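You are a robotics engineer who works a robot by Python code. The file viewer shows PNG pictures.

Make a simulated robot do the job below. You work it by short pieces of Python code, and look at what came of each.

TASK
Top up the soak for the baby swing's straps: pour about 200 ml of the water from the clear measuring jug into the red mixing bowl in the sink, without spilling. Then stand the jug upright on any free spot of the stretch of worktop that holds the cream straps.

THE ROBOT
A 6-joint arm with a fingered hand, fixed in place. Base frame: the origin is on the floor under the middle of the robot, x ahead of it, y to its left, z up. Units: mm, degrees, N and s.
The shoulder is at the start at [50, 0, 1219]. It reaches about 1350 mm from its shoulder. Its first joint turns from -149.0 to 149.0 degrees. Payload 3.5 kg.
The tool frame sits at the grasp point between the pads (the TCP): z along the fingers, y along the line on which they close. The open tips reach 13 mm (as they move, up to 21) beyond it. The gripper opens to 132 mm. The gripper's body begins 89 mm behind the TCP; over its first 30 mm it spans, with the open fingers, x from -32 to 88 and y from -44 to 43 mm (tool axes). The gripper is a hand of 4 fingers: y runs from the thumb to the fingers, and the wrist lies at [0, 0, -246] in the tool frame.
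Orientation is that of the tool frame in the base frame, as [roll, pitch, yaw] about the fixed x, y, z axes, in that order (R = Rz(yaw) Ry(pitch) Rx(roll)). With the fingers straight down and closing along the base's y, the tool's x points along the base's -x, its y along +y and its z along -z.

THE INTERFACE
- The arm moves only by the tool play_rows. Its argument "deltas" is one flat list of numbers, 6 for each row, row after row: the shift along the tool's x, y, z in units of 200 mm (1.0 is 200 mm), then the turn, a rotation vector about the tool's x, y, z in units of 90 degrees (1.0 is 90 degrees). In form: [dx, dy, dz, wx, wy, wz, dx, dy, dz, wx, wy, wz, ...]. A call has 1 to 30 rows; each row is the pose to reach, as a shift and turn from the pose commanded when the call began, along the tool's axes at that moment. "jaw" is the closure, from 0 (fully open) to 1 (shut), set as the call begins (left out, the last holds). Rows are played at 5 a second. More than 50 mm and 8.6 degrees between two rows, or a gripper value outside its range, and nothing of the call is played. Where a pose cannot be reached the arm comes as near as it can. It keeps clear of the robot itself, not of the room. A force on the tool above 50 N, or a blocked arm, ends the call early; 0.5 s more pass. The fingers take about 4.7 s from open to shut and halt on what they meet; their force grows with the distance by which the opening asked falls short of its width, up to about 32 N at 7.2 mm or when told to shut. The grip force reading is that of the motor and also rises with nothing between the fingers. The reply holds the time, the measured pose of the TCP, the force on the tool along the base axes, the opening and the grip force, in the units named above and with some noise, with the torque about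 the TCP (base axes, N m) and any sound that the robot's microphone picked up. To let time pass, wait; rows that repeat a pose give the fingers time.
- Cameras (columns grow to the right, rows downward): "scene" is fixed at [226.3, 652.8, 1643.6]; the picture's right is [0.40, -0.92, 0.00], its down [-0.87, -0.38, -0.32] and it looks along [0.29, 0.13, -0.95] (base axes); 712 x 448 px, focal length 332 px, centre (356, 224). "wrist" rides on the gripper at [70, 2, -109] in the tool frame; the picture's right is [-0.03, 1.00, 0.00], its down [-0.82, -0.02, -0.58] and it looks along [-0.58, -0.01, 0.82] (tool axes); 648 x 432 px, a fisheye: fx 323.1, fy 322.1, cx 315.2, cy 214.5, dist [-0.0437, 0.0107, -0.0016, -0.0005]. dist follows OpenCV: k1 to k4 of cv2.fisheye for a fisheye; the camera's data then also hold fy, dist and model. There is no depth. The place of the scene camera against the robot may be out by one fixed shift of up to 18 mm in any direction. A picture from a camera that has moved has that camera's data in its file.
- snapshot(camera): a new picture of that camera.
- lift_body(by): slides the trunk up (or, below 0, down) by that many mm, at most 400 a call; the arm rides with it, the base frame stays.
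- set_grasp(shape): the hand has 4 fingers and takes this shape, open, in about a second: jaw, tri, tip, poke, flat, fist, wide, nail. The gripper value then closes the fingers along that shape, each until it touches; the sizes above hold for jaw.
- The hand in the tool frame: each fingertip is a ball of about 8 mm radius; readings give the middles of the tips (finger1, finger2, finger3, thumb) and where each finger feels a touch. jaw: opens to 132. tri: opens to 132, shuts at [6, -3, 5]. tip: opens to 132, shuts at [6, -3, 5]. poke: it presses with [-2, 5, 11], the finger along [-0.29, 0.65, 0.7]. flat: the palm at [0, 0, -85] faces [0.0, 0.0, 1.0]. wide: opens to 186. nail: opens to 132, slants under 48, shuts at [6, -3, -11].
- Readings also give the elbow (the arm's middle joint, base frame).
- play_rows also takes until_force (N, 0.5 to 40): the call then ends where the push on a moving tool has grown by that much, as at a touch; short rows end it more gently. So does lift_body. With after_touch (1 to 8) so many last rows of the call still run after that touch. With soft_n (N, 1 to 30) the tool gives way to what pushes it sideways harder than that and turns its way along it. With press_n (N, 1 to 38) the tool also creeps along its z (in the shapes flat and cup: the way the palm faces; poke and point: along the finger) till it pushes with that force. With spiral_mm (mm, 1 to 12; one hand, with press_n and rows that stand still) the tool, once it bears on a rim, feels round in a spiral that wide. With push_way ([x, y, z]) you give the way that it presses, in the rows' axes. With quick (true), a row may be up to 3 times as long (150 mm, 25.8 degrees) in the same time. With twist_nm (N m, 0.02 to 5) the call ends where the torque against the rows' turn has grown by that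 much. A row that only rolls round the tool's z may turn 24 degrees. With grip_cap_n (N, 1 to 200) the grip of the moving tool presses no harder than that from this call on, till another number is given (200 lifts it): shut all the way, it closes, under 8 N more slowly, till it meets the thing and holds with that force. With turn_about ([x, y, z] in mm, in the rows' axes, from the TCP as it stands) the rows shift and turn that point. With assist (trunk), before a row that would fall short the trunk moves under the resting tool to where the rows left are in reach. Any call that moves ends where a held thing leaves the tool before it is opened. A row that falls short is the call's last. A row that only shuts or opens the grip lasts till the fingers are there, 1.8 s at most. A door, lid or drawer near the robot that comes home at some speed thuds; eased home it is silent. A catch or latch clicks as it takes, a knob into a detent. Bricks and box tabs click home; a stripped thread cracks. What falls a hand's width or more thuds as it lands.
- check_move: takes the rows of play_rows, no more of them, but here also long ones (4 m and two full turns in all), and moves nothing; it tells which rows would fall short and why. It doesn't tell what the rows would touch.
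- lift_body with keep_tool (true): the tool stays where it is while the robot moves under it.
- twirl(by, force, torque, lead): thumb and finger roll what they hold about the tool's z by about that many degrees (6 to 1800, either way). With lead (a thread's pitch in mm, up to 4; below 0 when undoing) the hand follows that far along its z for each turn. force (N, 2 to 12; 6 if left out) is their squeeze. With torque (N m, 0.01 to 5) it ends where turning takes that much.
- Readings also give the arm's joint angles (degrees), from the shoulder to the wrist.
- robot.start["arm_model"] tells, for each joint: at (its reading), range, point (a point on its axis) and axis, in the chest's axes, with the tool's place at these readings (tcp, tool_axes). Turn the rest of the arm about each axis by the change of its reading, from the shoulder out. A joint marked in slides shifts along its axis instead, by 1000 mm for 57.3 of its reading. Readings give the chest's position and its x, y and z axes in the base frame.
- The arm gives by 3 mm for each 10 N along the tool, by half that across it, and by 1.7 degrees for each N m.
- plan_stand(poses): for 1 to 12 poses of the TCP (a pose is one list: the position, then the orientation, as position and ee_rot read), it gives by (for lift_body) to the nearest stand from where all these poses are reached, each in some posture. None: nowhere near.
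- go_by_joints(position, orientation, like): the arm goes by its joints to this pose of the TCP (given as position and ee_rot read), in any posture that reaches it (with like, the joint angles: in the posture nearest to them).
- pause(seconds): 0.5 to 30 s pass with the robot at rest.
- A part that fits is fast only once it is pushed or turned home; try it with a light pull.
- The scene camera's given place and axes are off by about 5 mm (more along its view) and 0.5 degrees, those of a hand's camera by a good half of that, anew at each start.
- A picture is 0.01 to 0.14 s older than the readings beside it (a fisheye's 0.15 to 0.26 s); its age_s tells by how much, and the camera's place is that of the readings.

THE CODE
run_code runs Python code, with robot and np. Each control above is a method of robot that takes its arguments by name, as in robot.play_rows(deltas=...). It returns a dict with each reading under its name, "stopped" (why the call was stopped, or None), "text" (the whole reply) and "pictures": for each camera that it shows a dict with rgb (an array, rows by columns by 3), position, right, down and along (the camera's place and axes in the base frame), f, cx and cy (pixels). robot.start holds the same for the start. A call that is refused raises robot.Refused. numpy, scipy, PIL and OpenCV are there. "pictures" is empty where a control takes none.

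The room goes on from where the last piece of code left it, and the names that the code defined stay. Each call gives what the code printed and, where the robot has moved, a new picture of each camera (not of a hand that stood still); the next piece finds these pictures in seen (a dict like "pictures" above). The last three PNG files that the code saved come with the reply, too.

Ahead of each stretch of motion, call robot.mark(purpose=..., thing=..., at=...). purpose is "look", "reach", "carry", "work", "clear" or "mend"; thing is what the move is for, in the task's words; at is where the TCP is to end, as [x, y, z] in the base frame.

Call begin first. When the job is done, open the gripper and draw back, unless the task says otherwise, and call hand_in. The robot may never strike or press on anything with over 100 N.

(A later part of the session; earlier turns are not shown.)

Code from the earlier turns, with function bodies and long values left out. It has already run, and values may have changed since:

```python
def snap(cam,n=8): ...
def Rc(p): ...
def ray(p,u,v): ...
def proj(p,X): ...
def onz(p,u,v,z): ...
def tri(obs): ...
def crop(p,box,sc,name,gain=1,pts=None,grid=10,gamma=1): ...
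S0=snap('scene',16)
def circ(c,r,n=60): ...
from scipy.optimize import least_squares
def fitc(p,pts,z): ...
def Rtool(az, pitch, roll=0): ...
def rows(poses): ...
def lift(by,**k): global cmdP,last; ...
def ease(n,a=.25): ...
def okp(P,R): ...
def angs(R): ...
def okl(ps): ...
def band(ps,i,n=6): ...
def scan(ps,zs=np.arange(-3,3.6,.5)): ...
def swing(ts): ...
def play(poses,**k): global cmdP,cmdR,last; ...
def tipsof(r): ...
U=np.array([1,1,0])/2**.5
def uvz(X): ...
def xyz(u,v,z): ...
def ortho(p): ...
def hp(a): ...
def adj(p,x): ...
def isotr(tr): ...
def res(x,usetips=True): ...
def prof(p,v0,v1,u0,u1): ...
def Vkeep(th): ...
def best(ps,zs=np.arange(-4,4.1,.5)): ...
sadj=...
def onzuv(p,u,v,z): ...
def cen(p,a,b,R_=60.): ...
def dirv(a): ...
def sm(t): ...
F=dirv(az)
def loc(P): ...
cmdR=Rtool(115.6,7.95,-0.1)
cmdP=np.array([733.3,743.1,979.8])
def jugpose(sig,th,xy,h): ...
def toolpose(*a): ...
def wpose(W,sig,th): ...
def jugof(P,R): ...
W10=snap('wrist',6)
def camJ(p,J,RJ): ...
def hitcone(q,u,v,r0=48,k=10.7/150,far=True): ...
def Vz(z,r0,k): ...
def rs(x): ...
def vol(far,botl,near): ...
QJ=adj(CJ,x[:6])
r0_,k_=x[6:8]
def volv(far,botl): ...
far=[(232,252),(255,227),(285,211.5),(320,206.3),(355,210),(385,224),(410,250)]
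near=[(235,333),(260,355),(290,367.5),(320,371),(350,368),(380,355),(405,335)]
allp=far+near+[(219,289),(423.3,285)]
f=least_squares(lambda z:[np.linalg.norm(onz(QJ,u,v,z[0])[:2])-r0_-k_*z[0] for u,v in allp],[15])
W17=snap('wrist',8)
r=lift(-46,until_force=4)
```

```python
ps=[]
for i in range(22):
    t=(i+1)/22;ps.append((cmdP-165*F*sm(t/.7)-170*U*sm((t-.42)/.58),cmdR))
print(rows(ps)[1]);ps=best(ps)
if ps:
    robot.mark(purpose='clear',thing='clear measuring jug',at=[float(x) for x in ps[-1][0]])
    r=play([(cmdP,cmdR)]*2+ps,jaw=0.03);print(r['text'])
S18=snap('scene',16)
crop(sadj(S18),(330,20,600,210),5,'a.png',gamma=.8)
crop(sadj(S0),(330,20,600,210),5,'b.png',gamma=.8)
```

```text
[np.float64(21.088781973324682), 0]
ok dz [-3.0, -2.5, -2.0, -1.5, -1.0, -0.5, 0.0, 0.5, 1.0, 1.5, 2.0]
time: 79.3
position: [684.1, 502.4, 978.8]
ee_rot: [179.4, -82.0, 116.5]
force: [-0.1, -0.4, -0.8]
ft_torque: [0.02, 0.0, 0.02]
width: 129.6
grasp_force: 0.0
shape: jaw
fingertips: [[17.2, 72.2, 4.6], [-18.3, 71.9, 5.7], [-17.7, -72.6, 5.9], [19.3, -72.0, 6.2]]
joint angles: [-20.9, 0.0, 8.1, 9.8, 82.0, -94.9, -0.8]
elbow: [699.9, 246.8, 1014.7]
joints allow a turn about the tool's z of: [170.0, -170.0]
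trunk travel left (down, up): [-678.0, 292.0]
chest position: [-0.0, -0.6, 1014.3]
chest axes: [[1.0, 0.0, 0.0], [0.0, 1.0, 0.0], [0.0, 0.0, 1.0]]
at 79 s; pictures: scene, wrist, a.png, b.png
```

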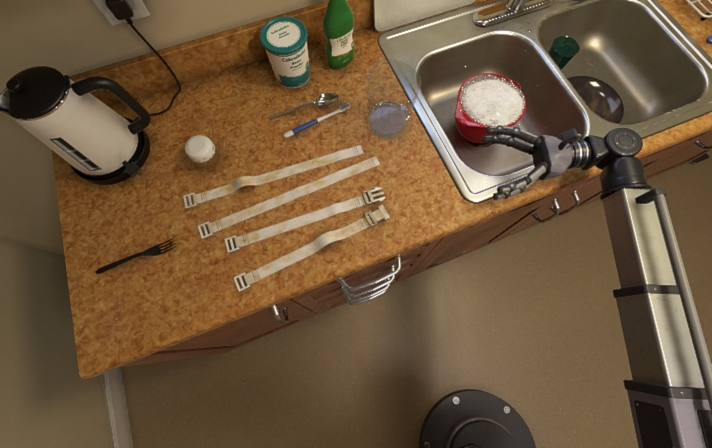

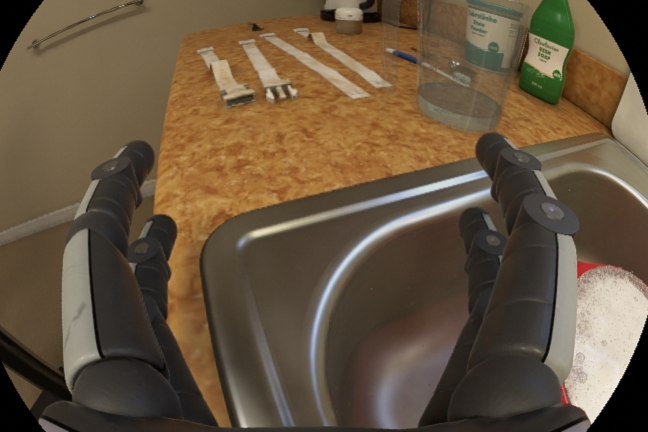

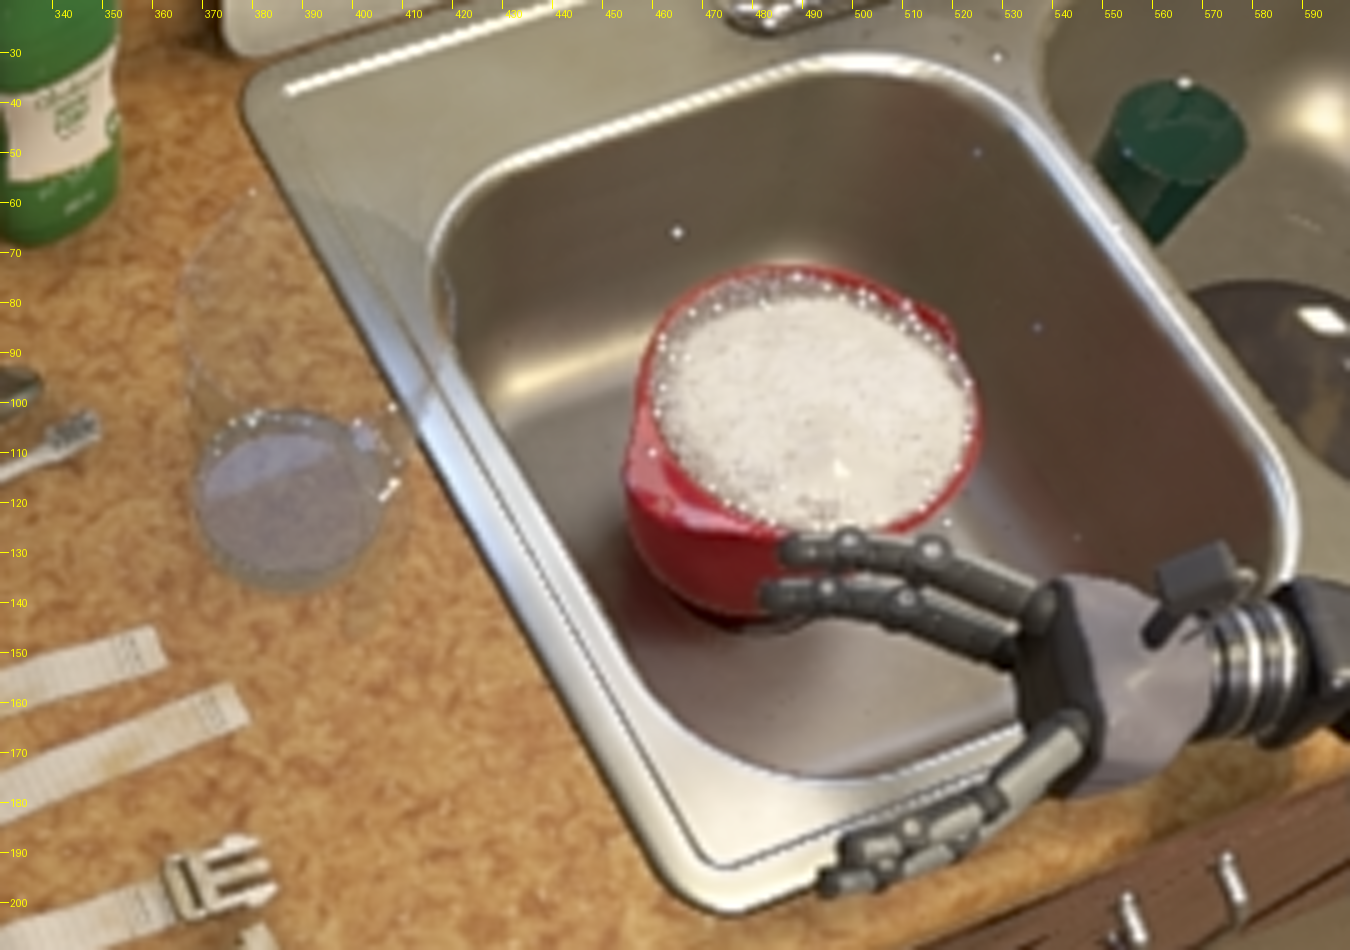

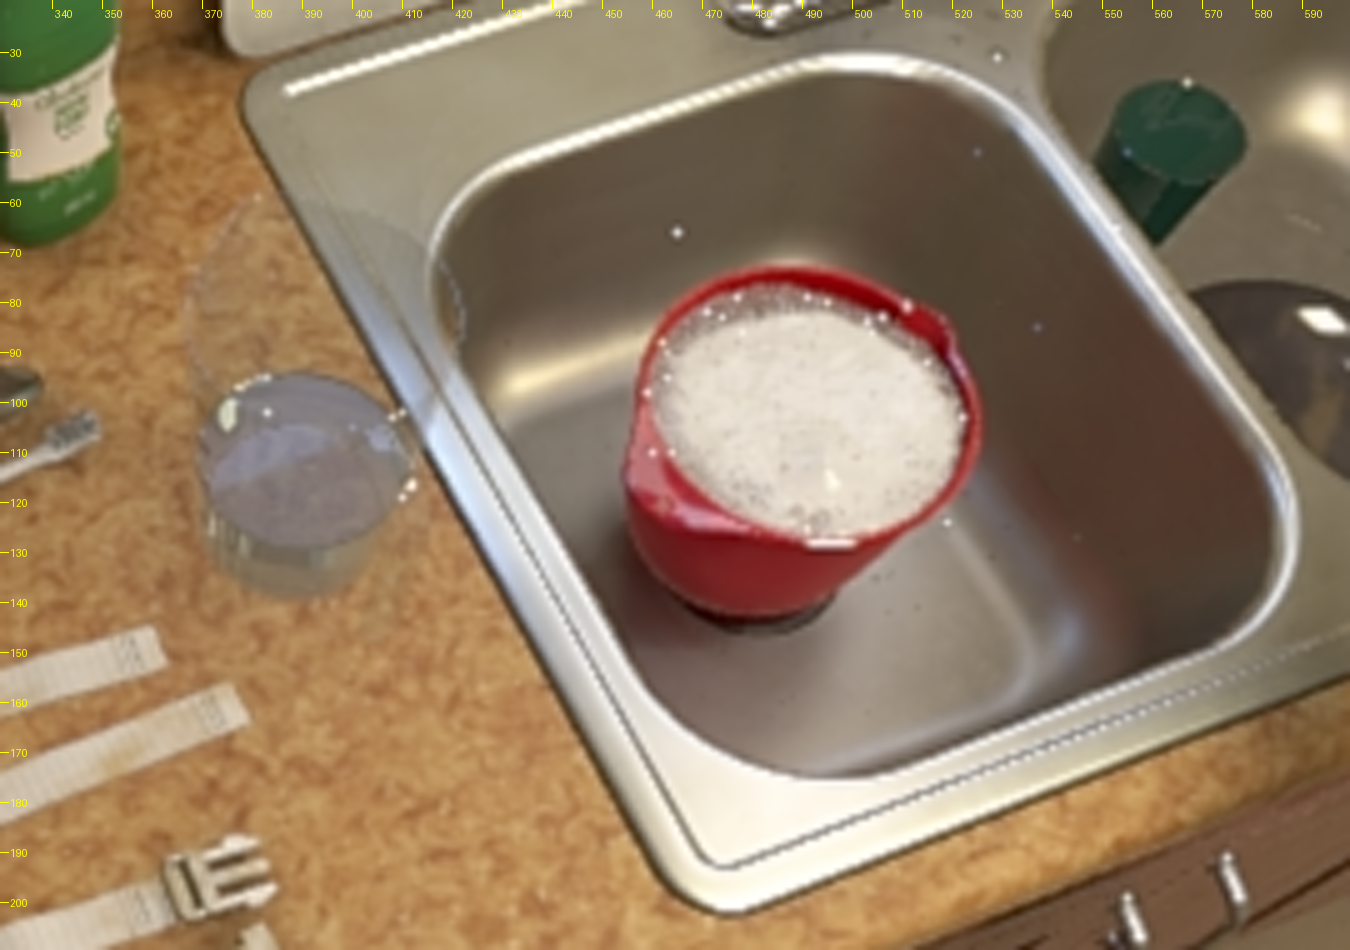

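Request:
hand_in()

```text
Handed in.
```

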